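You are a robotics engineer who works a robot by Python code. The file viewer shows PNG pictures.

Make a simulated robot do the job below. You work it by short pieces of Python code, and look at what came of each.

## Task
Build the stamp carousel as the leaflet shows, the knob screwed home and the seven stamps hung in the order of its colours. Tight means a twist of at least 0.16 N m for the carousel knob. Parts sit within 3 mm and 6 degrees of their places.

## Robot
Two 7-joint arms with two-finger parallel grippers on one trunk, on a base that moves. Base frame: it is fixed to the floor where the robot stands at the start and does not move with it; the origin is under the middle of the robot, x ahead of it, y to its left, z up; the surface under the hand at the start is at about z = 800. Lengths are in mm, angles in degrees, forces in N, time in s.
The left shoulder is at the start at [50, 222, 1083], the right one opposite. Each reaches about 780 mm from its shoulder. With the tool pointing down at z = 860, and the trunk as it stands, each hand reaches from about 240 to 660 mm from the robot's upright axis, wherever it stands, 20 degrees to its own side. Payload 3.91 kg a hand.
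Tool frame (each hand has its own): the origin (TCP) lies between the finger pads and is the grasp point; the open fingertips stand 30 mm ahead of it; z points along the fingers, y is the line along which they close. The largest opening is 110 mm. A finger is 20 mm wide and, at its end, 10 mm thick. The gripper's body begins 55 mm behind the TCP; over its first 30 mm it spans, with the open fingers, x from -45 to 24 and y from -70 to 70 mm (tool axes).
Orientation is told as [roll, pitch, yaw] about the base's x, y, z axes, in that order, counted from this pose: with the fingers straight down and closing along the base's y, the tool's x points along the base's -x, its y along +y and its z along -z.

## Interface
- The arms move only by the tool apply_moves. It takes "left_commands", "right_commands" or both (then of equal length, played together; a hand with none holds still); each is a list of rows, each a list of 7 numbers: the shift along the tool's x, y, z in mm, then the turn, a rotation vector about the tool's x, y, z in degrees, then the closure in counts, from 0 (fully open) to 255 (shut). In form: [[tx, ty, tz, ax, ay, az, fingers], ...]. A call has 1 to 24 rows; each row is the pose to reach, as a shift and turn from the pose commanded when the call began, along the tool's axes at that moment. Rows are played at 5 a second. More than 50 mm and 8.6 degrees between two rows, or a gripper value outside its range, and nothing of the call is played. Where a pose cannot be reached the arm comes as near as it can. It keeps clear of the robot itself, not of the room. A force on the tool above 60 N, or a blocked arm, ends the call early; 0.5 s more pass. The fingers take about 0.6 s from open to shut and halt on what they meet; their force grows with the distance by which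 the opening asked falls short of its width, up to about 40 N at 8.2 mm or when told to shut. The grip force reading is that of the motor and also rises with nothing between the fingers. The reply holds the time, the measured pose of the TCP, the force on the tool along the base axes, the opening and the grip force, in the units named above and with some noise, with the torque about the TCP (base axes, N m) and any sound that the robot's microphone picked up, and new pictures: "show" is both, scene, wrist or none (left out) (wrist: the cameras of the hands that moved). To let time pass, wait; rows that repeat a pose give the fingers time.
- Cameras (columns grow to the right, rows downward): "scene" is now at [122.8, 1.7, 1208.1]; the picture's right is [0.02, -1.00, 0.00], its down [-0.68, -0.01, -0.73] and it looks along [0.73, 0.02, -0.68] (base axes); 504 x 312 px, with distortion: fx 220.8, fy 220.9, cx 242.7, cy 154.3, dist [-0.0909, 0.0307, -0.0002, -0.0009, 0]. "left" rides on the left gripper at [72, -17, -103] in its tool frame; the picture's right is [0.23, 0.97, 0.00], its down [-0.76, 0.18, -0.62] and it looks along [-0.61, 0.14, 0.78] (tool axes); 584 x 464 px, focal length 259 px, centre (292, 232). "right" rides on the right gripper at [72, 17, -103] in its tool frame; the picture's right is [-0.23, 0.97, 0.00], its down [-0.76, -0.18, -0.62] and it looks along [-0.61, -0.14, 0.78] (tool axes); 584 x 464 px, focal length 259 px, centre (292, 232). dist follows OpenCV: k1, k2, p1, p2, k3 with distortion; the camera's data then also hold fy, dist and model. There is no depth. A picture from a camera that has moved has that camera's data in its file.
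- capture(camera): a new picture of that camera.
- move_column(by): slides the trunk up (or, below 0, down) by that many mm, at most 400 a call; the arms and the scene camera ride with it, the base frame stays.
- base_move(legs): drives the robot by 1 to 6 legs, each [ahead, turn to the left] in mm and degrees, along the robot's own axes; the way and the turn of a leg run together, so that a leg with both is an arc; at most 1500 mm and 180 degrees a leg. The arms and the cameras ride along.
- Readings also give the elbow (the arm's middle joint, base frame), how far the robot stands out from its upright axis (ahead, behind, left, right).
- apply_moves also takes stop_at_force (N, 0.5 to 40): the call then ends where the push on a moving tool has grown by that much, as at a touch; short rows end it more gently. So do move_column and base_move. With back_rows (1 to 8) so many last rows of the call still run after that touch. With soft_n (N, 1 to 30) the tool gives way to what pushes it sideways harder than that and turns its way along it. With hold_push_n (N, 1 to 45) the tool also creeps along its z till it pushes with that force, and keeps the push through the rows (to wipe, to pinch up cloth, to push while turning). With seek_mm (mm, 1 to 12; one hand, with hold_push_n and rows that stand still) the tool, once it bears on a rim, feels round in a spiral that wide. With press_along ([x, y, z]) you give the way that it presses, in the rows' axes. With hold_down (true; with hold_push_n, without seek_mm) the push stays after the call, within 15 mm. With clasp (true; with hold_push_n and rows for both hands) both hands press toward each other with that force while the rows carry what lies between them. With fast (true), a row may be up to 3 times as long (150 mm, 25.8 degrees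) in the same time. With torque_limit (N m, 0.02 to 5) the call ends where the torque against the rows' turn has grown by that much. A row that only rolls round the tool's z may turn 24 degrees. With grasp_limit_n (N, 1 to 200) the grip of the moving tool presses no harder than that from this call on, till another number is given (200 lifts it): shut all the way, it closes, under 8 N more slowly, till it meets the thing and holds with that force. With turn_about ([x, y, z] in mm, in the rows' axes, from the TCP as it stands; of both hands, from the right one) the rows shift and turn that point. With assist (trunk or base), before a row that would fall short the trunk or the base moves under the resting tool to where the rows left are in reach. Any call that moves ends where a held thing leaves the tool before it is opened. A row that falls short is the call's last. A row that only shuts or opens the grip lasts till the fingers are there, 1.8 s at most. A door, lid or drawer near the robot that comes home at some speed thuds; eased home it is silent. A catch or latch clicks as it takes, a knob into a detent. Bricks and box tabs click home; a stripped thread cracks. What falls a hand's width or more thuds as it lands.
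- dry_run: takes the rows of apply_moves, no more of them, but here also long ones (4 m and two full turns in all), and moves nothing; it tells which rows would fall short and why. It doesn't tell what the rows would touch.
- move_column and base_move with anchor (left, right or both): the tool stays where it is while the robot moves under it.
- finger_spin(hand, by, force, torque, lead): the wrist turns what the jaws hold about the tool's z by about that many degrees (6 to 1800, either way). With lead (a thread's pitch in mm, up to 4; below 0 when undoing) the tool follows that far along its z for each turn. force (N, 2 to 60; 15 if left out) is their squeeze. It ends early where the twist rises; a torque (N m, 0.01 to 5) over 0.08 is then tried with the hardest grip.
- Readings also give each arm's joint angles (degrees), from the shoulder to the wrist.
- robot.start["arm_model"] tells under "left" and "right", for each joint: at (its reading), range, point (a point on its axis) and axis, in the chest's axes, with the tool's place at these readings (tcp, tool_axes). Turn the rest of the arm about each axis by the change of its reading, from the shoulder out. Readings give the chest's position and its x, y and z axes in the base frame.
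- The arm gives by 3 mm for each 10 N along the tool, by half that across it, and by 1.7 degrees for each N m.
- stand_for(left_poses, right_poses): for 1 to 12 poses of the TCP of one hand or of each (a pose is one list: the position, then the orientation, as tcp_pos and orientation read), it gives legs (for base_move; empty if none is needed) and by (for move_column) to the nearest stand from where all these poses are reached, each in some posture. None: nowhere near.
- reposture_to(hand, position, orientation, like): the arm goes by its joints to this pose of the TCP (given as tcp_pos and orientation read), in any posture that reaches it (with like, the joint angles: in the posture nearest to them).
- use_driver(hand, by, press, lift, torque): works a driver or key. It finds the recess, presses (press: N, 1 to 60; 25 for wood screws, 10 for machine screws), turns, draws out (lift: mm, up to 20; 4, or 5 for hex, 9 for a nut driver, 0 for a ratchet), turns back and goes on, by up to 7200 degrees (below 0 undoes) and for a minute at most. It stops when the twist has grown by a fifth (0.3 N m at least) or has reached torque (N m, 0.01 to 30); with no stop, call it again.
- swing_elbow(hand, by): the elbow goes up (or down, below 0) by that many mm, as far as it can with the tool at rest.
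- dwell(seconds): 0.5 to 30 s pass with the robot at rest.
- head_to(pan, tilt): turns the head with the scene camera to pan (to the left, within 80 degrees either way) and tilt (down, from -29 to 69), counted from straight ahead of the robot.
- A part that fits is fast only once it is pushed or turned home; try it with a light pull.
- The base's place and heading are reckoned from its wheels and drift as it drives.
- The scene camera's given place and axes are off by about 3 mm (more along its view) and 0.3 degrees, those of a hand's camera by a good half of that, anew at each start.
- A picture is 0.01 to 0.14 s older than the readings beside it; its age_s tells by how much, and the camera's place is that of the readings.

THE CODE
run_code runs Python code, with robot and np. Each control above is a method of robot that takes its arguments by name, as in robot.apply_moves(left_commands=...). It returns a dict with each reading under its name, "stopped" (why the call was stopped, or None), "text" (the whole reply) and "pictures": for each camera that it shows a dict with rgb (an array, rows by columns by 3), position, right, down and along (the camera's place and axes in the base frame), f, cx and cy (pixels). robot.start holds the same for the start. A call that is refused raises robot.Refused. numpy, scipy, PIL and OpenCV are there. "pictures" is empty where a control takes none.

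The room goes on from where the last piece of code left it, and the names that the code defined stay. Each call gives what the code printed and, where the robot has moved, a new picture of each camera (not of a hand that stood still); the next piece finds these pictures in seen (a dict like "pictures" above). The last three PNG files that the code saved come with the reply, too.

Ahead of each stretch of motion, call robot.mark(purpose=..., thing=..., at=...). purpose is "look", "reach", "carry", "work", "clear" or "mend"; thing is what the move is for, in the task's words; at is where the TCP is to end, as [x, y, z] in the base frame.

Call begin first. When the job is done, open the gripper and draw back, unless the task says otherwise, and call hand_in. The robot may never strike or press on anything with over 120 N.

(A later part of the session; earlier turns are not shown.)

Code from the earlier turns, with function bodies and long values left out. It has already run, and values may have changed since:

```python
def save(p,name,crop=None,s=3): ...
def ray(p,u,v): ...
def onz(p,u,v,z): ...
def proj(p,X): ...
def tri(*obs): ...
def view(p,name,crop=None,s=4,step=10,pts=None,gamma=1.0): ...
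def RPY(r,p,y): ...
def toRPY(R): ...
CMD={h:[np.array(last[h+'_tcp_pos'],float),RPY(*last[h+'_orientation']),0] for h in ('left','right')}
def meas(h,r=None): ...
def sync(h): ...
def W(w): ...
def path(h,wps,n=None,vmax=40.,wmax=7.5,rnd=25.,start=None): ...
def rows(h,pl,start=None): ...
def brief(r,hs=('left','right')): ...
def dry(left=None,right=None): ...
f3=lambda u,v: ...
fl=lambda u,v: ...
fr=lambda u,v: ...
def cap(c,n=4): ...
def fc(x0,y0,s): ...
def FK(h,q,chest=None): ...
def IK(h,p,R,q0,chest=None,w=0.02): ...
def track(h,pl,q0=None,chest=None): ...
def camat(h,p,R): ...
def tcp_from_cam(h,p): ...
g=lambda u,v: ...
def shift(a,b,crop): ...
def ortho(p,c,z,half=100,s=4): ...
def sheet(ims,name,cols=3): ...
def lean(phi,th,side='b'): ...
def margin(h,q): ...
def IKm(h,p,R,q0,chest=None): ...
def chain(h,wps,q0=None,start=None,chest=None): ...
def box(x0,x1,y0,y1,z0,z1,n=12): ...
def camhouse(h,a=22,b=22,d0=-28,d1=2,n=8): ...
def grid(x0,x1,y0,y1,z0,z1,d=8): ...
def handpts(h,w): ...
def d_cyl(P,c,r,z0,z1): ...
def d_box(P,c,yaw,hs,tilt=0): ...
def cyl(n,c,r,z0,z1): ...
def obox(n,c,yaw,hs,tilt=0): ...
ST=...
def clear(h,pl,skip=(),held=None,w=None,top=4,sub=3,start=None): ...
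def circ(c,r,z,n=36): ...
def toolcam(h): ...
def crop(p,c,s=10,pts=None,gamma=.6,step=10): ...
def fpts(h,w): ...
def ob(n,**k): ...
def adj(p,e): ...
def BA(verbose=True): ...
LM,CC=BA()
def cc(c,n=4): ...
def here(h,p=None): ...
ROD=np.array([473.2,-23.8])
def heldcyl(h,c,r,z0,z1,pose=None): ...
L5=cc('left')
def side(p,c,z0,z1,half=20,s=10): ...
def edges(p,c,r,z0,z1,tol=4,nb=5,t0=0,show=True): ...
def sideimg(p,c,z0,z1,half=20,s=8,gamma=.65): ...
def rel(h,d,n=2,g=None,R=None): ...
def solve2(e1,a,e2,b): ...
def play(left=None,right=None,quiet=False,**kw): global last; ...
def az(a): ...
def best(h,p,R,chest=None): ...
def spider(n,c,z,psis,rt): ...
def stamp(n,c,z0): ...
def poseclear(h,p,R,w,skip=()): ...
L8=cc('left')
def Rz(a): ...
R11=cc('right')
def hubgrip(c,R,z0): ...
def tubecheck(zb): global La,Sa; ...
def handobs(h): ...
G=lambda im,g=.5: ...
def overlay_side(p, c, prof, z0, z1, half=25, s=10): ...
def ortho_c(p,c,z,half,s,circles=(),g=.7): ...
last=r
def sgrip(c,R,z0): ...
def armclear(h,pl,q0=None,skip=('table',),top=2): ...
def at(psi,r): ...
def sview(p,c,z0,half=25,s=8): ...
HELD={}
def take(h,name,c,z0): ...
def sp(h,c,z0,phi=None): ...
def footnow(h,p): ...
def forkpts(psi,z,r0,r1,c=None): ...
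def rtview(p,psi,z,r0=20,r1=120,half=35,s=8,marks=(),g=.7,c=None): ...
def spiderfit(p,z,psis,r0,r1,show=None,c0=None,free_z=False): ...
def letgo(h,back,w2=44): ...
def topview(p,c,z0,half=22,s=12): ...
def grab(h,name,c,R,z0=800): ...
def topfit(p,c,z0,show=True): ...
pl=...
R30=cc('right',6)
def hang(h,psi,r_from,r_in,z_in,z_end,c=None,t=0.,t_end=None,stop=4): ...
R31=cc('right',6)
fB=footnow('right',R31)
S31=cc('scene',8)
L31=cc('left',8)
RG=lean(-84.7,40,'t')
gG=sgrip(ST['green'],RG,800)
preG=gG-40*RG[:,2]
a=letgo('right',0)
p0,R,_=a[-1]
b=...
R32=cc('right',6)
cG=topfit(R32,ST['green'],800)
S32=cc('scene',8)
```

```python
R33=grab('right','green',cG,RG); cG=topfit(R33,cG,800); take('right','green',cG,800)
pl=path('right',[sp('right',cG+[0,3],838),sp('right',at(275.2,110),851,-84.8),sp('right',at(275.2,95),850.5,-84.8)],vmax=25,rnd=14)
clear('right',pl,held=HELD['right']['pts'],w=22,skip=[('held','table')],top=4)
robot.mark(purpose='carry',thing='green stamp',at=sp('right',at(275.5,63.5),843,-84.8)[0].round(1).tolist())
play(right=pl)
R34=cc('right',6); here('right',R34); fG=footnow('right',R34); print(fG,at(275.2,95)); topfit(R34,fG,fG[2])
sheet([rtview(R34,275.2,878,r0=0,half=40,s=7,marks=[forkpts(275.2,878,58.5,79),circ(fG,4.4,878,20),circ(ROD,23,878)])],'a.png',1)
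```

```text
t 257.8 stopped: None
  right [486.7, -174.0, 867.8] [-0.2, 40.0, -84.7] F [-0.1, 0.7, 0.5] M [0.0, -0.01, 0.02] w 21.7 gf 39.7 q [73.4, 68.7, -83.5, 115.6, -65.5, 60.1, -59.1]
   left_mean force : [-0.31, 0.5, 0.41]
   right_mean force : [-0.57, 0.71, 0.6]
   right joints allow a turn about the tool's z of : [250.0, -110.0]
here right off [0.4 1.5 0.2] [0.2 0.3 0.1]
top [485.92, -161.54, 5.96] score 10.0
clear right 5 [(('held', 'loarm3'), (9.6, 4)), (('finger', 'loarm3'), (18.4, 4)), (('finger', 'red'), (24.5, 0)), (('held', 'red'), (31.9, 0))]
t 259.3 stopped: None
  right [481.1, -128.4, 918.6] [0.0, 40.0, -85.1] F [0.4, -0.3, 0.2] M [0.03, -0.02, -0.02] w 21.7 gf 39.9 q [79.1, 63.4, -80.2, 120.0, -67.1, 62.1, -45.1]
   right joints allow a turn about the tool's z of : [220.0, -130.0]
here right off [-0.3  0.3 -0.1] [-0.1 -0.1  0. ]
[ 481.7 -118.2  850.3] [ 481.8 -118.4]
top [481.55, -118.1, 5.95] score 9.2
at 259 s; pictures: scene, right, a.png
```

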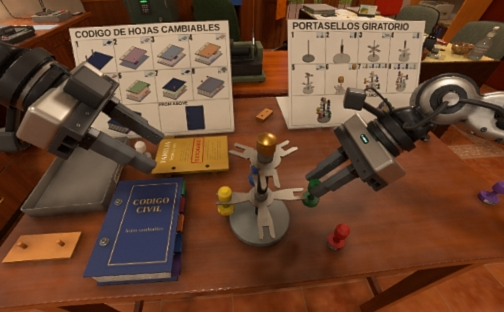

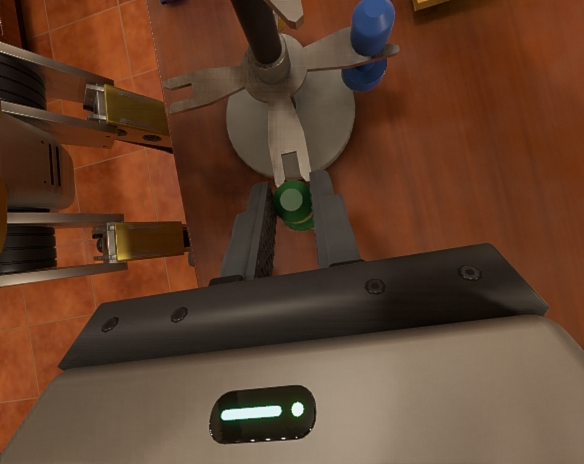

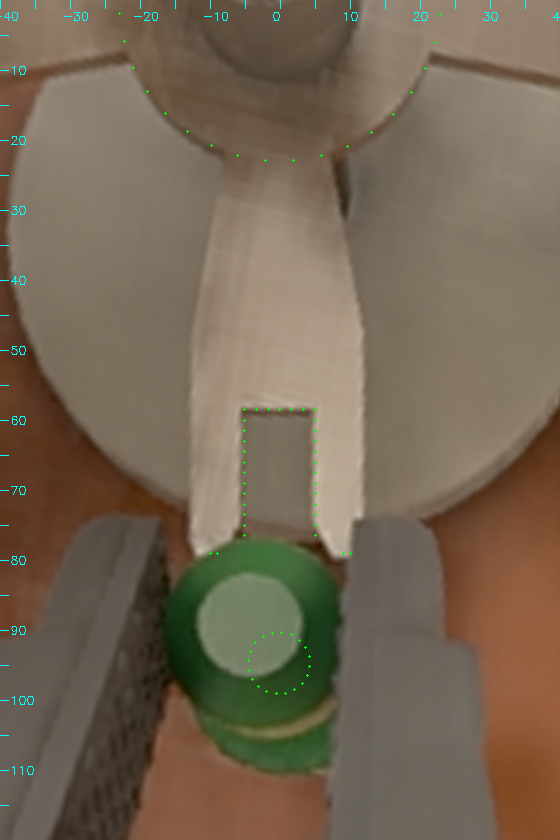

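```python
r=hang('right',275.2,95,63.2,850.5,843.2,t=-.3,t_end=.9)
R35=cc('right',6); here('right',R35); fG=footnow('right',R35); print(fG,at(276,63.3)); x=spiderfit(R35,878,[186],58.5,79)
sheet([rtview(R35,276,878,r0=0,half=40,s=7,marks=[forkpts(276,878,58.5,79),circ(fG,4.4,878,20),circ(ROD,23,878)])],'a.png',1)
stamp('green',at(275.7,63.4),843)
ch=np.array(last['chest position']); print(ch,last['trunk travel left (down, up)'])
def seq(h,wps,dz,q0=None):
    q=None; st=None; o=[]
    st=[wps[0][0],wps[0][1],255]; m,q=best(h,st[0],st[1],ch+[0,0,dz])
    res=chain(h,wps[1:],q0=q,start=st,chest=ch+[0,0,dz]); return round(m),[(x[1],x[2]) for x in res],res[-1][0]
for h,th,sd,p1,p2 in [('right',25,'t',-90,-174),('right',25,'t',-90,-150),('right',40,'t',-85,-95),('left',25,'t',150,186),('left',40,'b',150,165)]:
    A=lean(p1,th,sd);B=lean(p2,th,sd)
    wps=[(sgrip(ST['red'],A,800),A),(sgrip(at(205,112),A,855),A),(sgrip(at(186,95),B,850),B),(sgrip(at(186,63),B,843),B)]
    print(h,th,sd,p1,p2,poseclear(h,sgrip(at(186,63),B,850),B,33,skip=['red','other','loplate']+['loarm%d'%k for k in range(4)]))
    for dz in ((0,55,120) if h=='right' else (0,)): print('    ',dz,seq(h,wps,dz))
```

```text
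t 261.8 stopped: None
  right [480.4, -99.6, 910.1] [0.0, 40.0, -85.1] F [0.2, 0.3, -1.1] M [-0.01, 0.02, 0.0] w 22.0 gf 39.5 q [80.7, 58.5, -83.4, 120.6, -70.6, 58.6, -39.7]
   right joints allow a turn about the tool's z of : [240.0, -130.0]
here right off [ 0.7 -1.5  0.5] [-0.1 -0.  -0. ]
[480.5 -88.3 843.7] [479.8 -86.8]
spider shift [-0.06, -0.11] turn -0.37 score 28.4
[ 116.9    0.7 1077.6] [-320.0, 162.0]
right 25 t -90 -174 [(14.2, 'body', 'uparm1'), (20.6, 'finger', 'uparm1')]
     0 (9, [(np.float64(2.0), 0), (np.float64(21.7), 0), (np.float64(0.0), 3)], array([ 114.,   16., -105.,  139., -104.,   79.,  119.]))
     55 (11, [(np.float64(0.7), 0), (np.float64(20.9), 0), (np.float64(0.0), 3)], array([  97.,   16., -107.,  138., -119.,   87.,  119.]))
     120 (18, [(np.float64(0.0), 4), (np.float64(4.9), 0), (np.float64(0.0), 8)], array([  66.,   21.,  -99.,  134., -142.,  100.,  105.]))
right 25 t -90 -150 [(9.7, 'body', 'uparm1'), (15.0, 'finger', 'uparm1')]
     0 (9, [(np.float64(2.0), 0), (np.float64(18.6), 0), (np.float64(3.4), 0)], array([ 113.,   25., -106.,  142., -108.,   69.,   92.]))
     55 (11, [(np.float64(0.7), 0), (np.float64(17.5), 0), (np.float64(0.6), 0)], array([ 101.,   24., -111.,  141., -123.,   72.,   95.]))
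     120 (18, [(np.float64(0.0), 4), (np.float64(1.3), 0), (np.float64(0.0), 4)], array([  55.,   30.,  -89.,  137., -147.,   92.,   71.]))
right 40 t -85 -95 [(7.6, 'body', 'uparm2'), (17.1, 'body', 'uparm1')]
     0 (14, [(np.float64(1.3), 0), (np.float64(7.7), 0), (np.float64(0.0), 1)], array([ 91.,  53., -97., 140., -95.,  46.,   2.]))
     55 (18, [(np.float64(0.0), 2), (np.float64(0.4), 0), (np.float64(0.0), 3)], array([  71.,   53.,  -89.,  137., -108.,   49.,   -1.]))
     120 (25, [(np.float64(0.0), 7), (np.float64(0.0), 6), (np.float64(0.0), 9)], array([  58.,   52.,  -89.,  131., -117.,   45.,   -6.]))
left 25 t 150 186 [(14.2, 'body', 'uparm1'), (20.6, 'finger', 'uparm1')]
     0 (9, [(np.float64(0.0), 12), (np.float64(0.0), 14), (np.float64(0.0), 18)], array([ 110.,    1., -100.,  125.,   82.,  -86.,  -50.]))
left 40 b 150 165 [(21.8, 'body', 'uparm1'), (32.0, 'finger', 'lohub')]
     0 (12, [(np.float64(0.0), 5), (np.float64(0.0), 4), (np.float64(0.0), 5)], array([ 105.,    2., -103.,  138.,   57.,  -92.,  124.]))
at 262 s; pictures: scene, right, a.png
```

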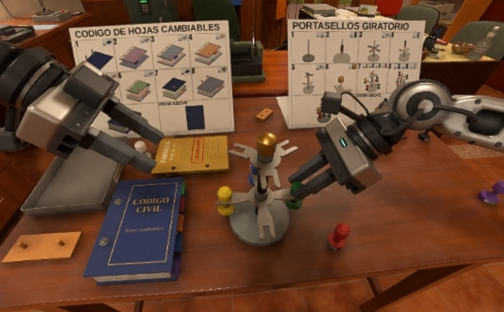

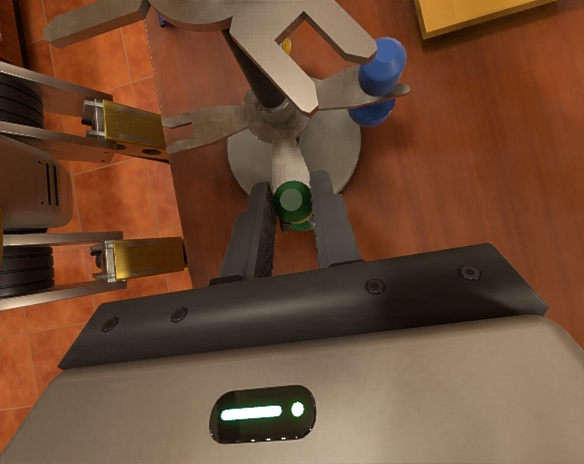

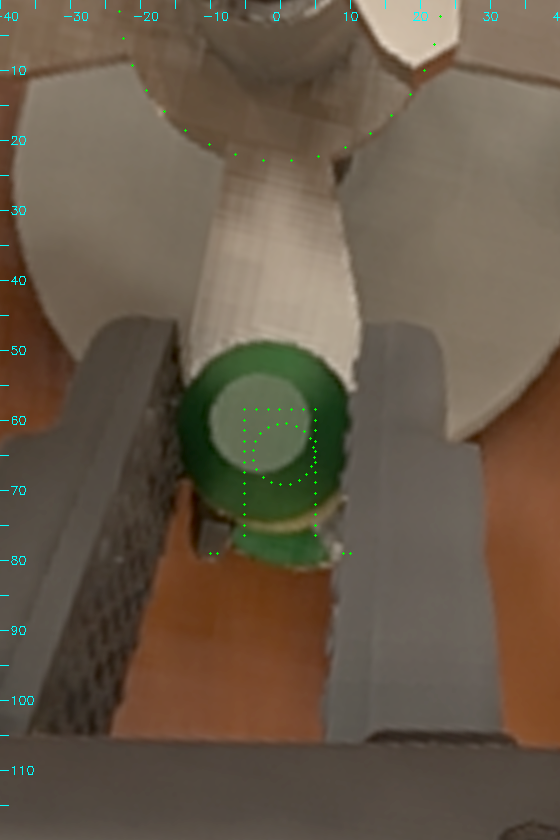

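```python
print('purple',onz(CC['R1'],55,203,860),topfit(CC['R1'],onz(CC['R1'],55,203,860),800),onz(CC['R0'],*fr(190,682),860))
print('black',onz(CC['S2'],*f3(1294,373),860)); print('white',onz(CC['L0'],*fl(1060,705),860),onz(CC['S2'],*f3(422,435),860))
ST['purple']=topfit(CC['R1'],onz(CC['R1'],55,203,860),800,False); ST['black']=onz(CC['S2'],*f3(1294,373),860)[:2]; ST['white']=onz(CC['L0'],*fl(1060,705),860)[:2]
sheet([sview(CC['S2'],ST['black'],800),sview(L5,ST['black'],800),sview(L5,ST['purple'],800),sview(L8,ST['white'],800),sview(CC['S2'],ST['white'],800),sview(R11,ST['white'],800)],'a.png',3)
for n in('purple','black','white'): stamp(n,ST[n],800)
RP=lean(-114,25,'t'); gP=sgrip(ST['purple'],RP,800); preP=gP-42*RP[:,2]
p0,R,_=CMD['right']; p1=p0-1.4*az(276)+[0,0,-.5]
aR=[(p1,R,255),(p1,R,W(28)),(p1-2*R[:,2],R,W(35))]
bR=path('right',[(p1-55*R[:,2],R,W(40)),([495,-400,960],lean(-105,30,'t'),W(44)),(preP-25*RP[:,2],RP),(preP,)],start=list(aR[-1]),vmax=42,rnd=20)
clear('right',bR,start=aR[-1],top=4); dry(right=aR+bR)
sv=CMD['right']; CMD['right']=list(bR[-1]); handobs('right'); CMD['right']=sv
here('left')
for p1_ in (165,180):
    RRd=lean(p1_,25,'t'); gR=sgrip(ST['red'],RRd,800); preR=gR-42*RRd[:,2]
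    plL=path('left',[([365,90,1010],RPY(0,0,-150)),([350,-70,965],lean(186,15,'t')),(preR-25*RRd[:,2],RRd,W(44)),(preR,)],vmax=40,rnd=25)
    clear('left',plL,top=4); armclear('left',plL); dry(left=plL)
```

```text
top [513.23, -537.71, 5.99] score 3.1
purple [ 518.8 -537.6  860. ] [ 513.2 -537.7] [ 519.3 -541.7  860. ]
black [ 737.4 -519.1  860. ]
white [628.1 260.6 860. ] [632.1 261.3 860. ]
clear right 14 [(('finger', 'green'), (6.0, 0)), (('finger', 'loarm3'), (10.1, 0)), (('finger', 'purple'), (23.4, 13)), (('finger', 'loplate'), (37.8, 0))]
every row is in reach
here left off [-4.2  0.3  3. ] [-0.  -0.3  0.2]
clear left 20 [(('finger', 'red'), (23.4, 19)), (('finger', 'uparm1'), (35.6, 12)), (('body', 'uparm1'), (42.8, 18)), (('finger', 'loarm3'), (49.1, 19))]
  arm left q [ 113.  -18. -101.  103.   83.  -75.  -71.] margin 5 err 0.0 [(('fore', 'knob'), (94, 19)), (('fore', 'uparm1'), (106, 19))]
every row is in reach
clear left 20 [(('finger', 'red'), (23.4, 19)), (('finger', 'uparm1'), (35.6, 13)), (('finger', 'loarm3'), (54.9, 19)), (('body', 'uparm1'), (55.0, 18))]
  arm left q [ 113.  -23. -101.   97.   87.  -80.  -60.] margin 0 err 0.0 [(('fore', 'knob'), (99, 19)), (('fore', 'uparm1'), (113, 19))]
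every row is in reach
at 262 s; pictures: scene, a.png
```

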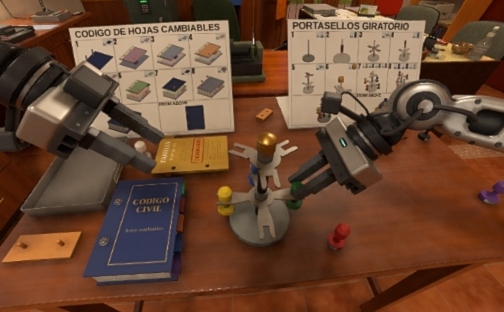

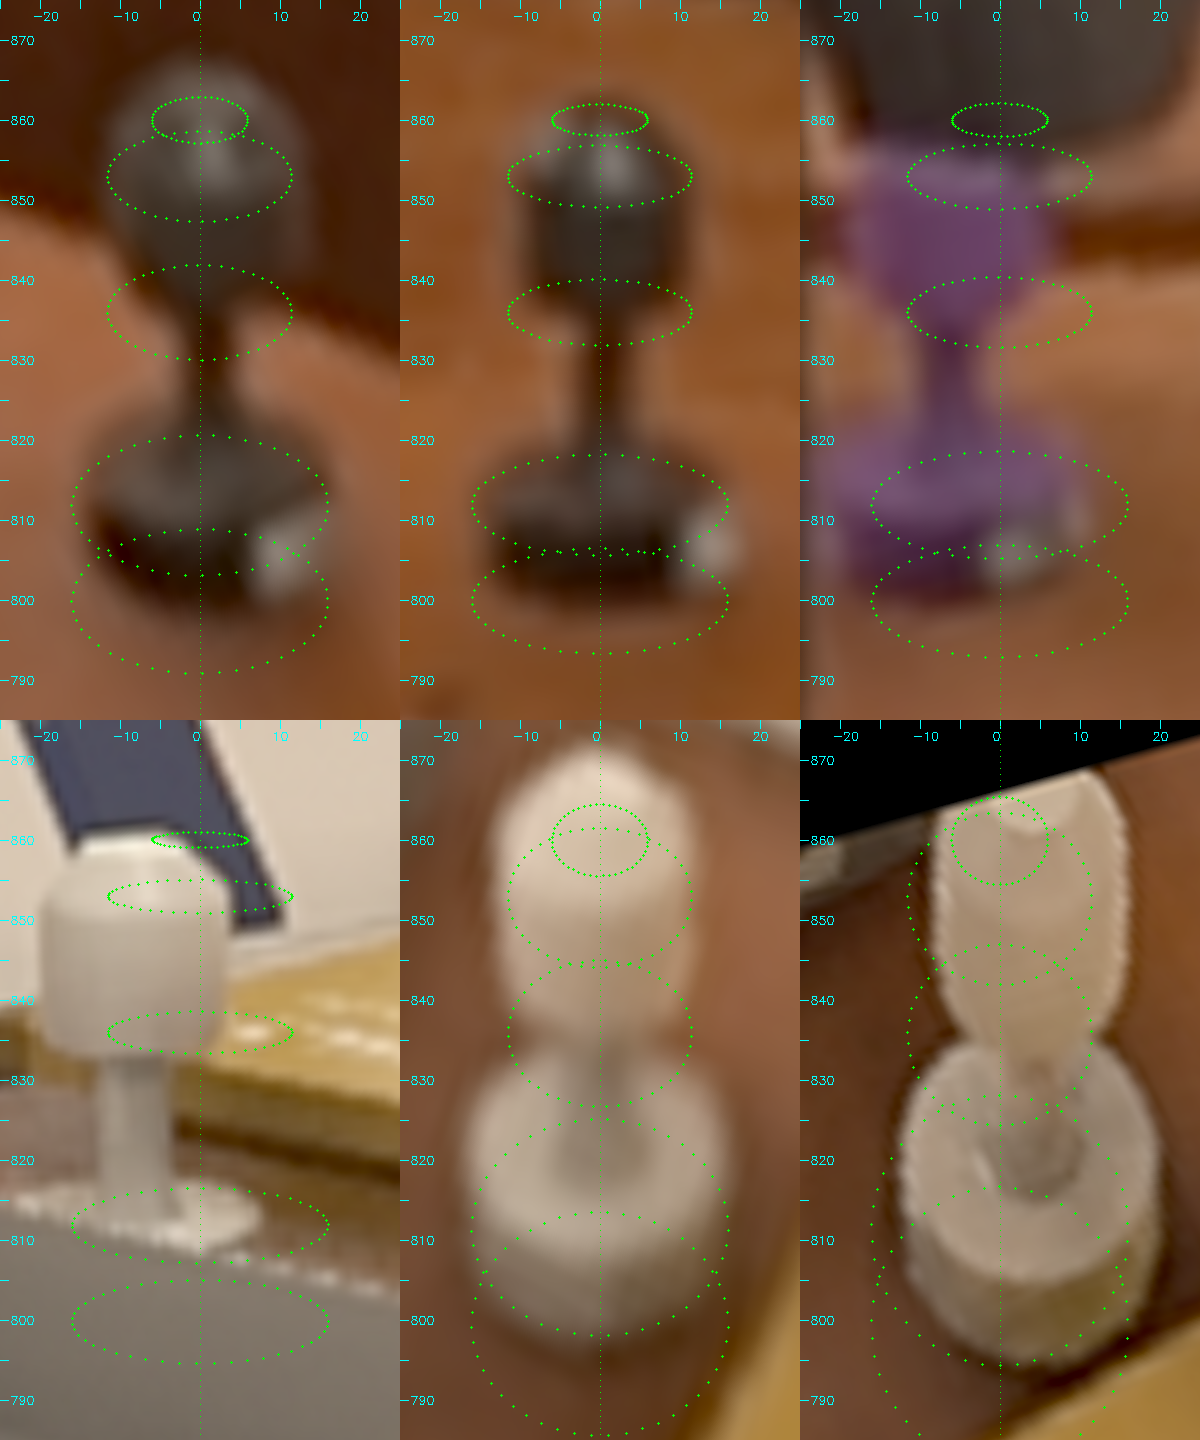

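```python
ST.update(purple=[519.2,-539],black=[739,-521],white=[636,265])
for n in('purple','black','white'): stamp(n,ST[n],800)
gP=sgrip(ST['purple'],RP,800); preP=gP-42*RP[:,2]
bR=path('right',[(p1-55*R[:,2],R,W(40)),([495,-400,960],lean(-105,30,'t'),W(44)),(preP-25*RP[:,2],RP),(preP,)],start=list(aR[-1]),vmax=42,rnd=20)
play(right=aR,quiet=True)
robot.mark(purpose='reach',thing='purple stamp',at=gP.round(1).tolist())
play(right=bR)
handobs('right'); here('left')
RRd=lean(160,25,'t'); gR=sgrip(ST['red'],RRd,800); preR=gR-42*RRd[:,2]
plL=path('left',[([365,90,1010],RPY(0,0,-150)),([350,-70,965],lean(180,15,'t')),(preR-25*RRd[:,2],RRd,W(44)),(preR,)],vmax=40,rnd=25)
clear('left',plL,top=4); d=dry(left=plL)
assert 'every row' in d['text']
robot.mark(purpose='reach',thing='red stamp',at=gR.round(1).tolist())
play(left=plL)
L36=cc('left',6); here('left',L36); cR=topfit(L36,ST['red'],800)
sheet([ortho_c(L36,cR,860,22,12,[(*cR,5.9)])],'a.png',1)
```

```text
t 266.3 stopped: None
  right [508.8, -558.5, 909.4] [0.2, 24.9, -114.2] F [0.4, -0.1, -0.3] M [0.01, -0.01, 0.02] w 44.2 gf 0.1 q [75.0, 85.2, -72.2, 66.2, -67.5, 89.7, -84.7]
   right joints allow a turn about the tool's z of : [250.0, -80.0]
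here left off [0.  0.1 0. ] [-0.  0.  0.]
clear left 20 [(('finger', 'red'), (23.4, 19)), (('finger', 'uparm1'), (36.9, 12)), (('body', 'uparm1'), (39.2, 18)), (('finger', 'loarm3'), (47.7, 19))]
every row is in reach
t 270.7 stopped: None
  left [404.5, -159.3, 904.9] [-0.5, 24.9, 159.6] F [-0.5, -0.4, -0.4] M [-0.01, 0.02, 0.04] w 44.2 gf 0.0 q [113.6, -17.0, -102.3, 104.4, 82.5, -71.3, -75.7]
   left joints allow a turn about the tool's z of : [90.0, -270.0]
here left off [ 1.9  0.4 -1.5] [ 0.6  0.1 -0. ]
top [421.03, -163.67, 5.83] score 3.8
at 271 s; pictures: scene, right, left, a.png
```

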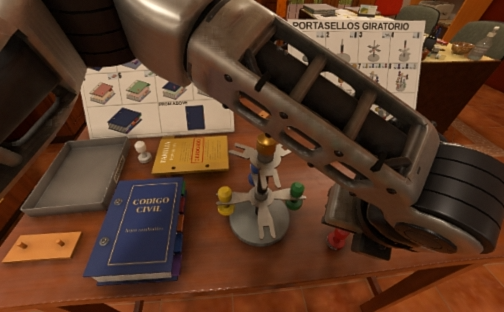

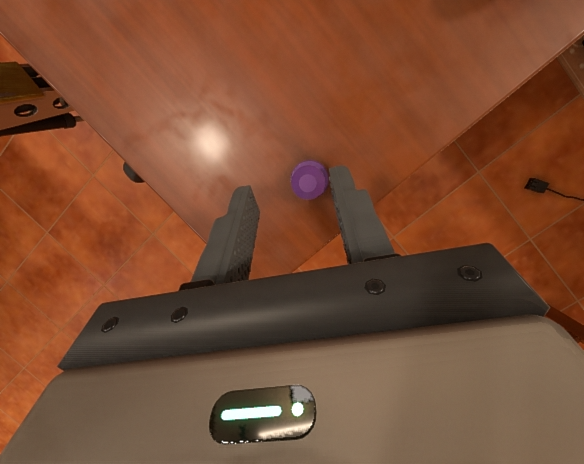

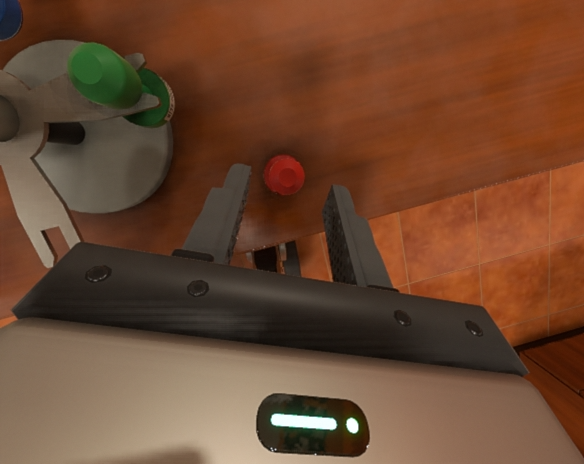

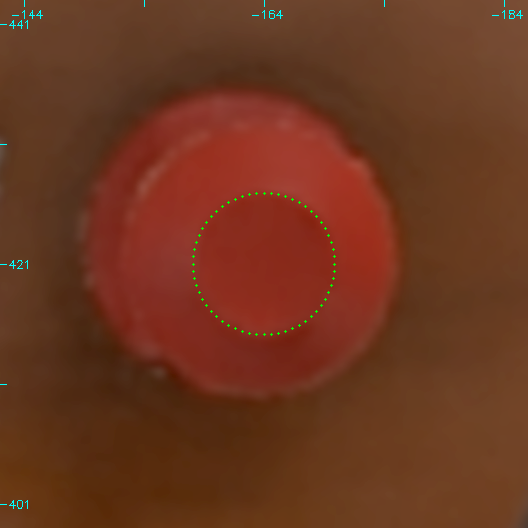

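```python
L37=grab('left','red',cR,RRd); cR=topfit(L37,cR,800); take('left','red',cR,800)
x=spiderfit(L36,878,[186],58.5,79)
pl=path('left',[sp('left',cR+[-4,4],842),sp('left',at(205,112),853,178),sp('left',at(188,102),851,186),sp('left',at(185.7,95),850.5,186)],vmax=30,rnd=14)
clear('left',pl,held=HELD['left']['pts'],w=22,skip=[('held','table')],top=4); d=dry(left=pl+[sp('left',at(186,63),843,186)+(255,)])
assert 'every row' in d['text']
robot.mark(purpose='carry',thing='red stamp',at=sp('left',at(186,63.3),843,186)[0].round(1).tolist())
play(left=pl)
L38=cc('left',6); here('left',L38); fR=footnow('left',L38); print(fR,at(185.7,95)); topfit(L38,fR,fR[2])
sheet([rtview(L38,185.7,878,r0=0,half=40,s=7,marks=[forkpts(185.7,878,58.5,79),circ(fR,4.4,878,20),circ(ROD,23,878)])],'a.png',1)
```

```text
t 272.4 stopped: None
  left [417.5, -164.9, 869.9] [0.2, 25.1, 159.9] F [-0.3, -0.5, -0.2] M [-0.03, -0.03, 0.01] w 21.6 gf 40.5 q [109.5, -18.6, -107.5, 101.7, 77.9, -67.9, -75.0]
   left_mean force : [-0.02, 0.43, 0.5]
   right_mean force : [0.08, 0.7, 0.1]
   left joints allow a turn about the tool's z of : [90.0, -280.0]
here left off [ 0.6 -2.9 -0.3] [-0.   0.1 -0.1]
top [422.48, -167.1, 5.81] score 4.4
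spider shift [-1.7, 2.56] turn -0.25 score 55.6
clear left 8 [(('held', 'loarm2'), (9.6, 7)), (('body', 'uparm1'), (16.8, 3)), (('finger', 'loarm2'), (16.9, 7)), (('held', 'base'), (37.5, 7))]
every row is in reach
t 274.4 stopped: None
  left [371.8, -31.7, 917.3] [0.5, 25.1, -173.4] F [0.3, 0.1, -0.4] M [0.0, 0.02, 0.01] w 21.6 gf 40.0 q [119.7, -4.2, -101.3, 128.6, 88.1, -79.7, -41.7]
   left joints allow a turn about the tool's z of : [130.0, -210.0]
here left off [-2.6  3.  -1.9] [-0.3  0.   0.3]
[376.  -30.6 848.6] [378.7 -33.2]
top [375.93, -30.13, 5.85] score 4.7
at 274 s; pictures: scene, left, a.png
```

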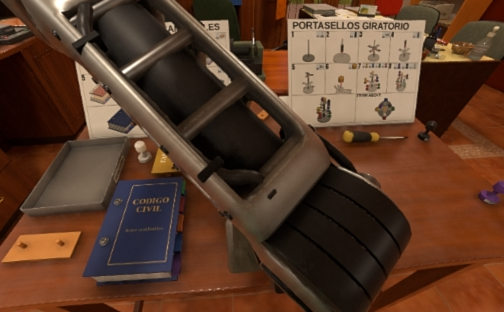

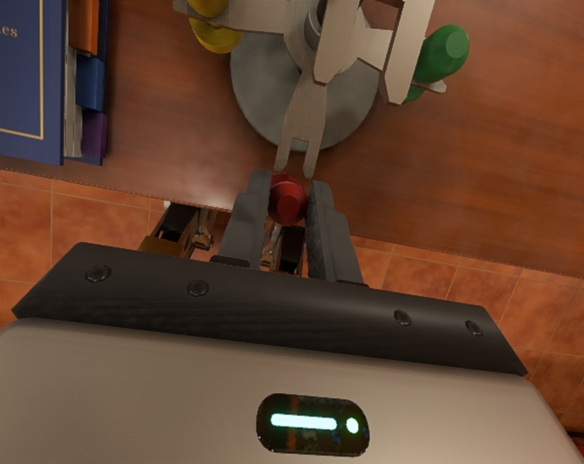

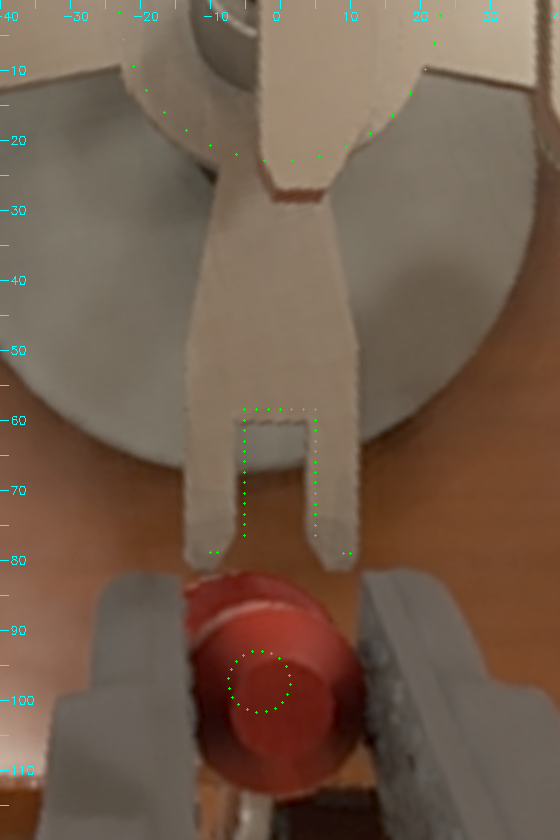

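```python
r=hang('left',185.7,97.3,65.0,850,842.6,t=-1.0,t_end=-.7)
L39=cc('left',6); here('left',L39); fR=footnow('left',L39); print(fR); topfit(L39,fR,fR[2])
sheet([rtview(L39,186,878,r0=0,half=40,s=7,marks=[forkpts(186,878,58.5,79),circ(fR,4.4,878,20),circ(ROD,23,878)]),ortho(L39,ROD,878,100,4)],'a.png',2)
```

```text
t 276.8 stopped: None
  left [405.0, -32.0, 911.7] [0.5, 25.1, -173.4] F [-1.1, -0.5, 1.3] M [0.01, 0.01, 0.01] w 21.6 gf 40.2 q [117.9, -1.2, -104.7, 125.1, 85.3, -78.1, -47.8]
   left joints allow a turn about the tool's z of : [120.0, -220.0]
here left off [ 1.6 -2.7  0.3] [ 0.  -0.1 -0. ]
[410.2 -32.2 842.9]
top [408.99, -29.87, 5.83] score 5.6
at 277 s; pictures: scene, left, a.png
```

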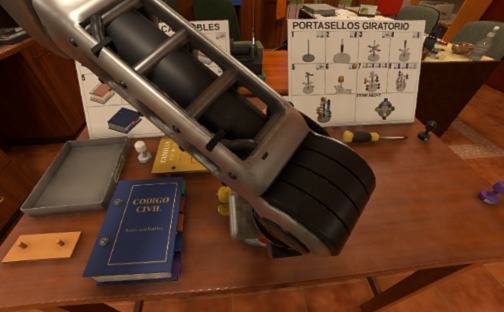

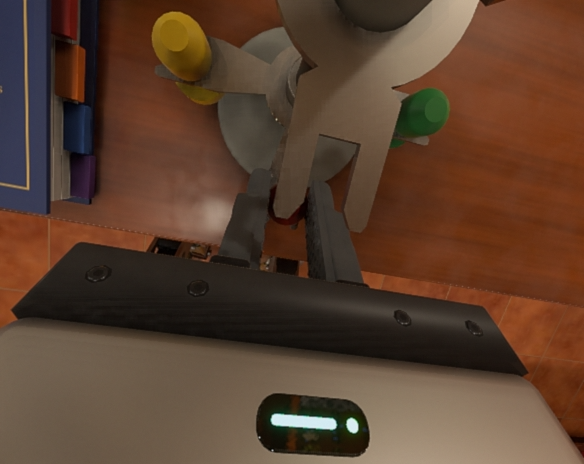

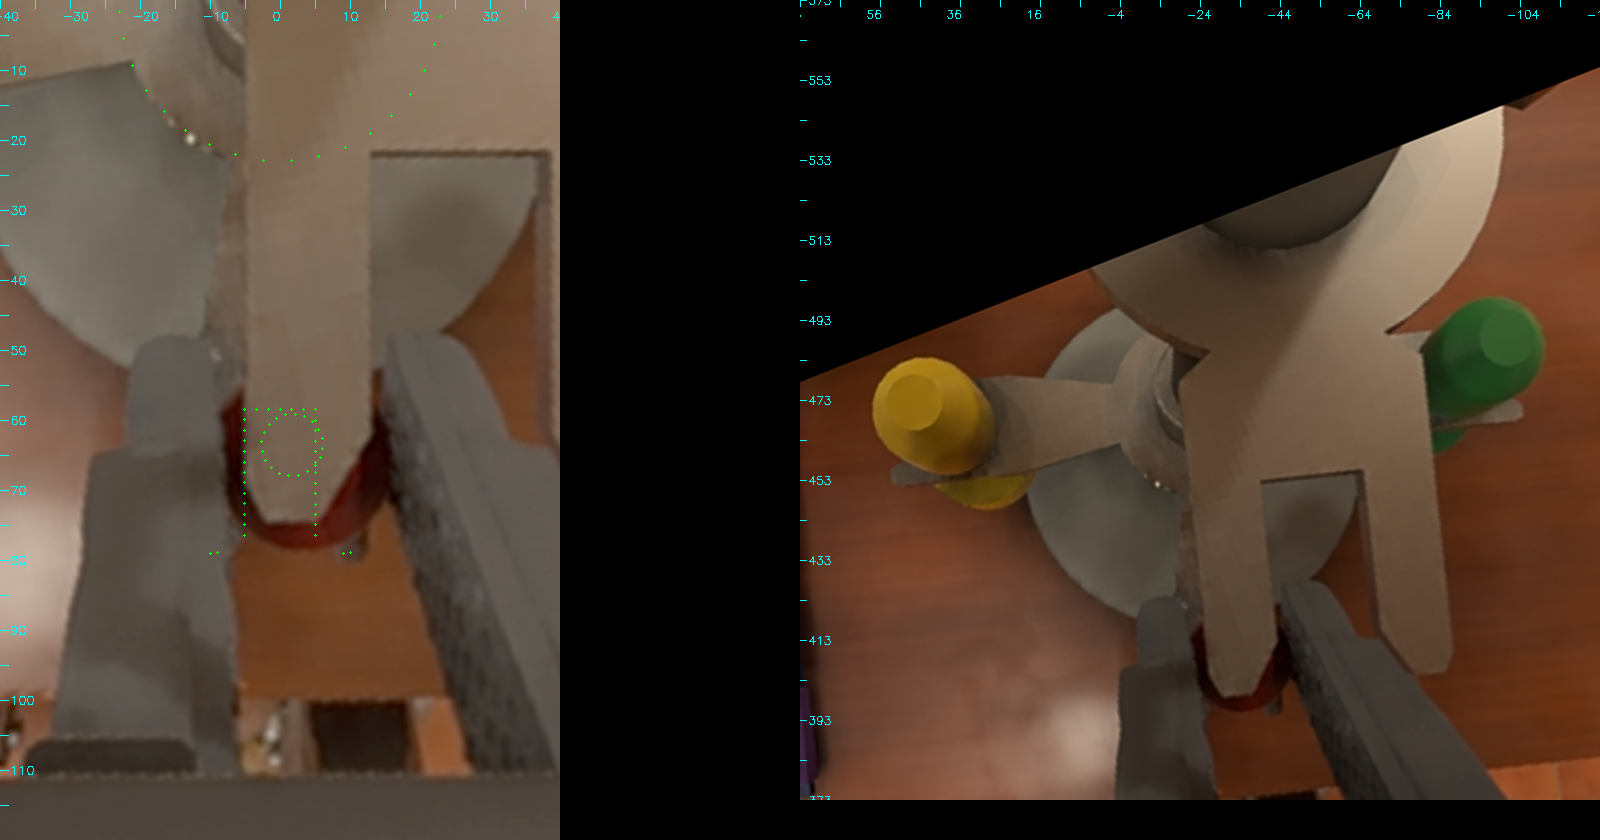

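```python
stamp('red',at(186,63.6),843)
a_,b_=onz(CC['S2'],*f3(273,420),802),onz(CC['S2'],*f3(702,401),802); print(a_,b_)
obox('leafL',(a_+b_)/2+[70,8,133],6.5,(5,240,155),28)
ZU=972.5-35   # foot height of a stamp hanging in the upper ring
aL=letgo('left',0); p0,R,_=aL[-1]
for th in (25,18):
    RW=lean(186,th,'t'); gW=sgrip(ST['white'],RW,800); preW=gW-45*RW[:,2]
    bL=path('left',[(p0-40*R[:,2]+[-12,0,0],R,W(40)),([390,110,965],),([560,245,960],RW,W(44)),(preW-15*RW[:,2],),(preW,)],start=list(aL[-1]),vmax=42,rnd=20)
    clear('left',bL,start=aL[-1],top=5); clear('left',[(gW,RW,W(44))],start=bL[-1])
    e=sgrip(at(186,74),RW,ZU+7); i=sgrip(at(186,39.7),RW,ZU)
    print(poseclear('left',i,RW,33,skip=['upplate','uparm1']))
    dry(left=bL[1::2]+[(gW,RW,0),(gW+[-60,-30,120],RW,0),(e+[0,100,10],RW,0),(e,RW,0),(i,RW,0),(i-50*RW[:,2],RW,0)])
```

```text
[718.2 467.7 802. ] [753.1  41.6 802. ]
clear left 14 [(('finger', 'red'), (5.4, 0)), (('finger', 'loarm2'), (8.8, 0)), (('body', 'uparm1'), (17.9, 0)), (('finger', 'uparm1'), (23.5, 3)), (('cam', 'knob'), (25.5, 0))]
clear left 1 [(('finger', 'tray'), (7.3, 0)), (('finger', 'white'), (10.5, 0)), (('finger', 'booklet'), (22.4, 0)), (('finger', 'table'), (38.5, 0))]
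[(14.3, 'finger', 'knob'), (15.2, 'finger', 'uphub')]
left hand would fall short: row 3, 4 (row 3: joint 4 at its end (1 is at the shoulder); short by 46.0 mm and 0.0 degrees; another posture of the arm reaches the last pose; with assist the robot looks for a place from which the rows are in reach)
clear left 14 [(('finger', 'red'), (5.4, 0)), (('finger', 'loarm2'), (8.9, 0)), (('body', 'uparm1'), (17.9, 0)), (('finger', 'uparm1'), (23.3, 3)), (('cam', 'knob'), (25.6, 0))]
clear left 1 [(('finger', 'tray'), (7.3, 0)), (('finger', 'white'), (10.5, 0)), (('finger', 'booklet'), (22.4, 0)), (('finger', 'table'), (38.5, 0))]
[(14.0, 'finger', 'knob'), (14.5, 'finger', 'uphub')]
left hand would fall short: row 3, 4 (row 3: joint 4 at its end (1 is at the shoulder); short by 48.0 mm and 0.0 degrees; another posture of the arm reaches the last pose; with assist the robot looks for a place from which the rows are in reach)
at 277 s; pictures: scene
```

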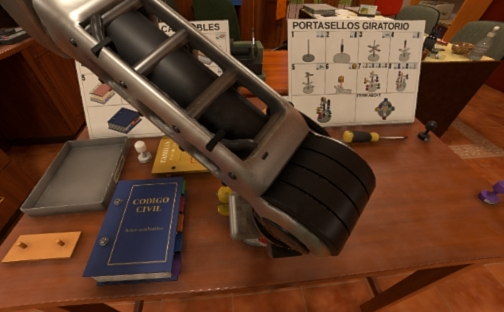

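```python
for ph in (150,120):
    RW=lean(ph,22,'t'); RW2=lean(186,22,'t'); gW=sgrip(ST['white'],RW,800); preW=gW-45*RW[:,2]
    bL=path('left',[(p0-38*R[:,2]+[-16,0,0],R,W(40)),([378,20,975],lean(180,10,'t')),([450,170,985],lean(165,5,'t')),(preW-30*RW[:,2],RW,W(42)),(preW,)],start=list(aL[-1]),vmax=42,rnd=20)
    clear('left',bL,start=aL[-1],top=5); clear('left',[(gW,RW,W(38))],start=bL[-1])
    e=sgrip(at(186,74),RW2,ZU+7); i=sgrip(at(186,39.7),RW2,ZU)
    dry(left=bL+[(gW,RW,0),(gW+[-30,-20,120],RW,0),(np.array([470,120,1015.]),RW,0),(e+[0,55,3],lean((ph+186)/2,22,'t'),0),(e,RW2,0),(i,RW2,0),(i-50*RW2[:,2],RW2,0)])
```

```text
clear left 15 [(('finger', 'red'), (5.5, 0)), (('finger', 'loarm2'), (8.7, 0)), (('body', 'uparm1'), (18.1, 0)), (('finger', 'uparm1'), (23.0, 4)), (('finger', 'white'), (25.4, 14))]
clear left 1 [(('finger', 'white'), (7.5, 0)), (('finger', 'tray'), (15.7, 0)), (('finger', 'booklet'), (27.2, 0)), (('finger', 'table'), (38.5, 0))]
every row is in reach
clear left 16 [(('finger', 'red'), (5.5, 0)), (('finger', 'loarm2'), (8.8, 0)), (('body', 'uparm1'), (18.3, 0)), (('finger', 'uparm1'), (23.0, 4)), (('finger', 'white'), (25.4, 15))]
clear left 1 [(('finger', 'white'), (7.5, 0)), (('finger', 'tray'), (26.0, 0)), (('finger', 'booklet'), (30.5, 0)), (('finger', 'table'), (38.5, 0))]
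left hand would fall short: row 12, 13, 14, 15, 16, 17, 18, 19 (row 12: joint 7 at its end (1 is at the shoulder); short by 4.0 mm and 1.0 degrees; another posture of the arm reaches the last pose; with assist the robot looks for a place from which the rows are in reach)
at 277 s; pictures: scene
```

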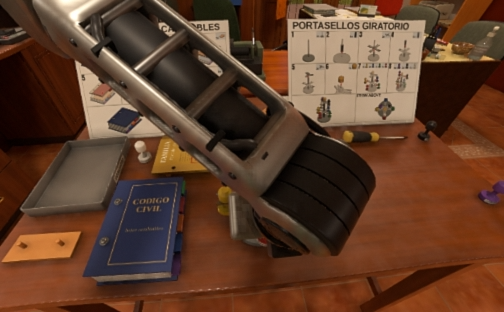

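```python
RW=lean(153,22,'t'); gW=sgrip(ST['white'],RW,800); preW=gW-45*RW[:,2]
bL=path('left',[(p0-38*R[:,2]+[-16,0,0],R,W(40)),([378,20,975],lean(180,10,'t')),([450,170,985],lean(165,5,'t')),(preW-30*RW[:,2],RW,W(42)),(preW,)],start=list(aL[-1]),vmax=42,rnd=20)
robot.mark(purpose='clear',thing='red stamp',at=(p0-38*R[:,2]).round(1).tolist())
play(left=aL,quiet=True)
robot.mark(purpose='reach',thing='white stamp',at=gW.round(1).tolist())
play(left=bL)
R40=cc('right',6); here('right',R40); cP=topfit(R40,[523,-541],800); S40=cc('scene',8); L40=cc('left',6); cW=topfit(L40,ST['white'],800)
spiderfit(S40,972.5,[66,186,306],34.8,56)
sheet([ortho_c(R40,cP,860,22,12,[(*cP,5.9)]),ortho_c(L40,cW,860,22,12,[(*cW,5.9)])],'a.png',2)
view(S40,'b.png',crop=(200,115,330,255),s=7,gamma=.75)
```

```text
t 281.3 stopped: None
  left [618.0, 274.6, 911.1] [0.0, 22.2, 152.7] F [-0.4, 0.7, -0.8] M [0.02, 0.0, 0.03] w 42.4 gf 0.1 q [97.1, 62.2, -97.9, 102.5, 87.7, -66.2, -166.1]
   left joints allow a turn about the tool's z of : [0.0, -330.0]
here right off [-0.3  2.5  2.6] [-0.1 -0.  -0.3]
top [526.23, -539.25, 5.7] score 3.1
top [641.42, 262.52, 5.55] score 4.3
spider shift [0.08, -1.31] turn 0.10 score 61.8
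at 281 s; pictures: scene, left, a.png, b.png
```

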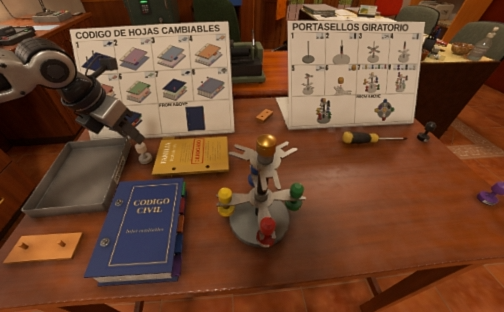

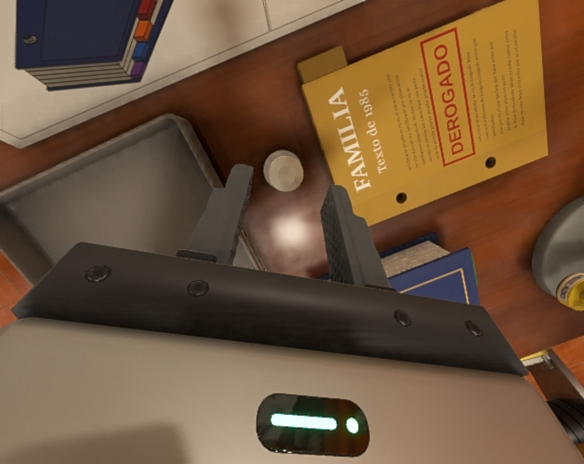

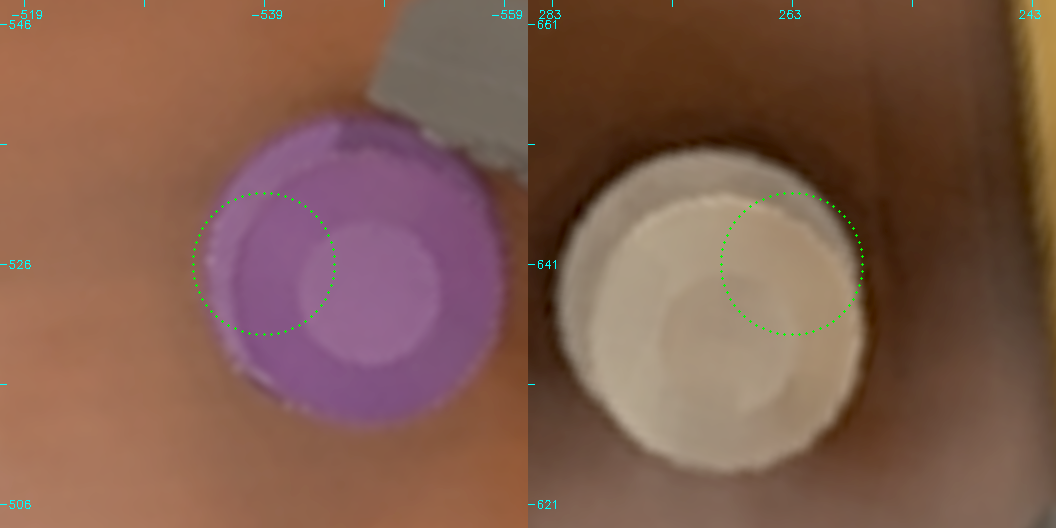

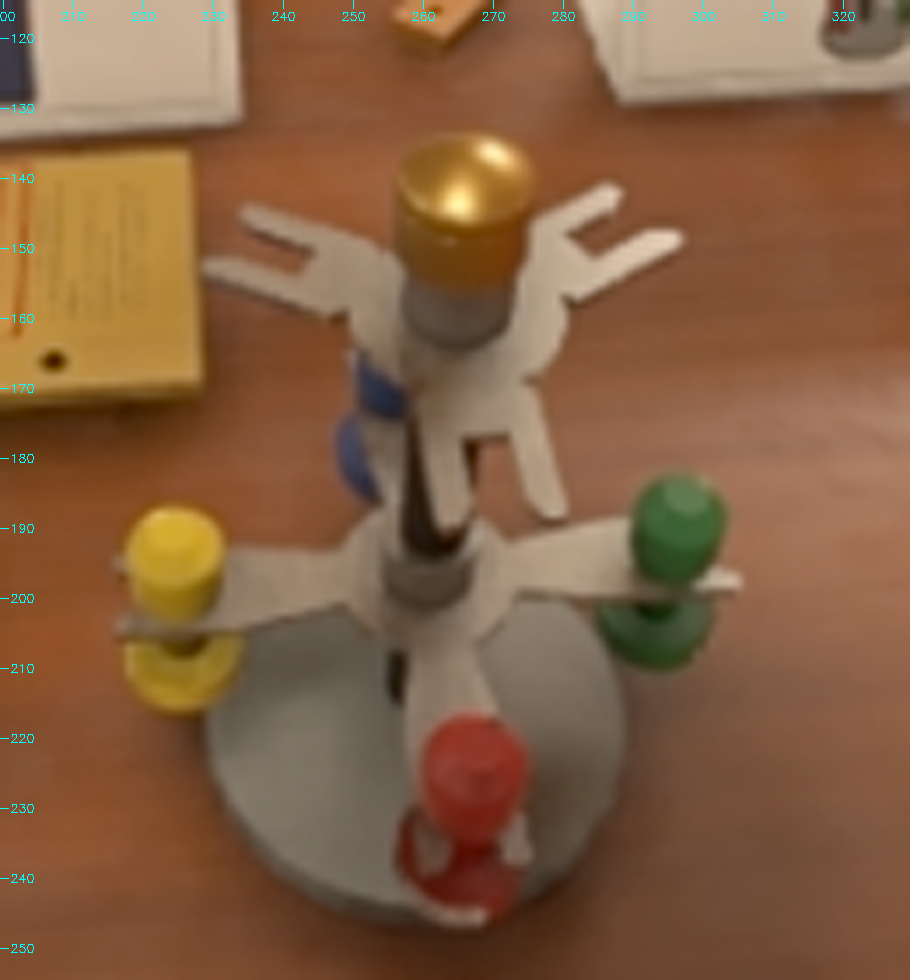

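```python
cP=topfit(R40,[523.9,-548.1],800); ST['white']=[635.0,267.9]; stamp('white',ST['white'],800); stamp('purple',cP,800)
assert np.linalg.norm(cP-[523.9,-548.1])<1.5
gP=sgrip(cP,RP,800)
pl=path('right',[(gP-24*RP[:,2],RP,W(42)),(gP,RP,W(33))],vmax=18,rnd=8); clear('right',pl)
robot.mark(purpose='reach',thing='purple stamp',at=gP.round(1).tolist())
play(right=pl+[(gP,RP,255)]*2)
R41=cc('right',6); here('right',R41); cP=topfit(R41,cP,800); take('right','purple',cP,800); handobs('left')
pl=path('right',[sp('right',cP+[0,5],870),sp('right',(580,-150),950),sp('right',at(10,105),950),sp('right',at(48,92),946),sp('right',at(64,80),ZU+7.5,-114),sp('right',at(66,73),ZU+7.5,-114)],vmax=42,rnd=18)
clear('right',pl,held=HELD['right']['pts'],w=22,skip=[('held','table')],top=6); armclear('right',pl)
e=sp('right',at(66,39.7),ZU,-114); print(poseclear('right',*e,35,skip=['upplate','uparm0'])); d=dry(right=pl+[e+(255,)])
sheet([ortho_c(R41,cP,860,22,12,[(*cP,5.9)])],'a.png',1)
```

```text
top [523.77, -548.05, 5.88] score 4.6
clear right 5 [(('body', 'other'), (0.3, 0)), (('finger', 'other'), (0.4, 3)), (('wrist', 'other'), (0.5, 1)), (('cam', 'other'), (0.7, 1))]
t 283.6 stopped: None
  right [521.3, -554.6, 868.6] [0.1, 24.9, -113.8] F [-0.3, -0.3, 0.4] M [0.03, -0.01, 0.02] w 21.9 gf 40.1 q [70.0, 82.4, -74.4, 63.6, -65.5, 83.4, -87.8]
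   left_mean force : [0.23, -0.05, 0.1]
   right_mean force : [0.05, 0.32, 0.57]
   right joints allow a turn about the tool's z of : [260.0, -80.0]
here right off [-0.3 -0.8 -1.3] [0.1 0.  0.1]
top [523.98, -547.99, 5.93] score 6.5
clear right 19 [(('held', 'uparm0'), (10.1, 18)), (('finger', 'uparm0'), (18.8, 18)), (('body', 'knob'), (28.4, 18)), (('held', 'upplate'), (35.6, 18)), (('finger', 'knob'), (39.4, 18)), (('finger', 'table'), (41.8, 0))]
  arm right q [ 96.  21. -75. 110. -89.  81.  24.] margin 22 err 0.0 [(('fore', 'knob'), (115, 17)), (('fore', 'rod'), (131, 17))]
[(11.5, 'finger', 'knob'), (22.3, 'finger', 'uphub')]
every row is in reach
at 284 s; pictures: scene, right, a.png
```

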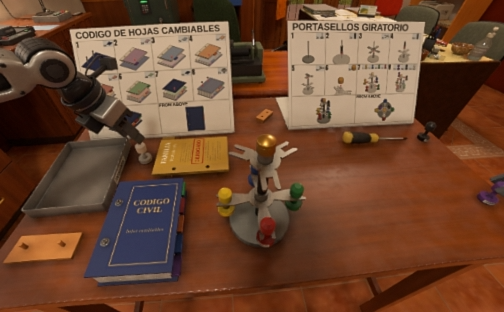

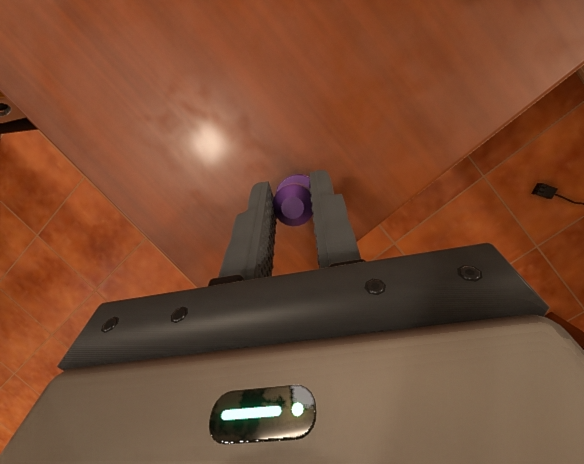

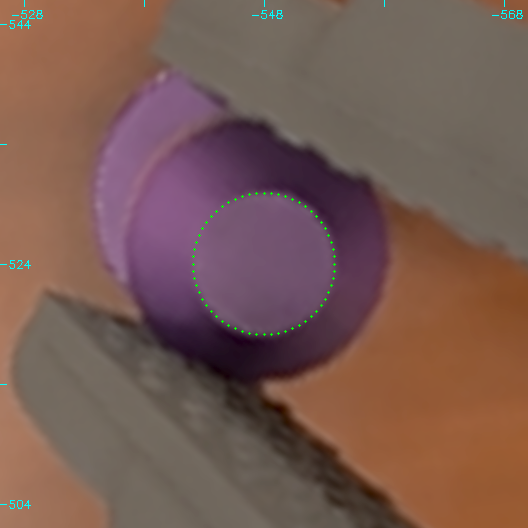

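```python
robot.mark(purpose='carry',thing='purple stamp',at=e[0].round(1).tolist())
play(right=pl)
R42=cc('right',6); here('right',R42); fP=footnow('right',R42); print(fP,at(66,73)); topfit(R42,fP,fP[2]); S42=cc('scene',8)
sheet([rtview(R42,66,972.5,r0=0,r1=100,half=40,s=8,marks=[forkpts(66,972.5,34.8,56),circ(fP,4.4,878,20),circ(ROD,23,878)]),sview(S42,fP,fP[2])],'a.png',2)
```

```text
t 287.9 stopped: None
  right [497.1, 36.9, 1009.3] [0.0, 24.8, -113.9] F [-0.6, 0.0, -0.4] M [-0.02, -0.02, -0.03] w 21.9 gf 40.1 q [95.6, 21.7, -74.9, 110.2, -89.2, 81.5, 24.0]
   right joints allow a turn about the tool's z of : [140.0, -190.0]
here right off [-2.3 -0.9 -3. ] [0.  0.  0.2]
[500.5  42.  942. ] [502.9  42.9]
top [500.58, 41.95, 5.96] score 9.1
at 288 s; pictures: scene, right, a.png
```

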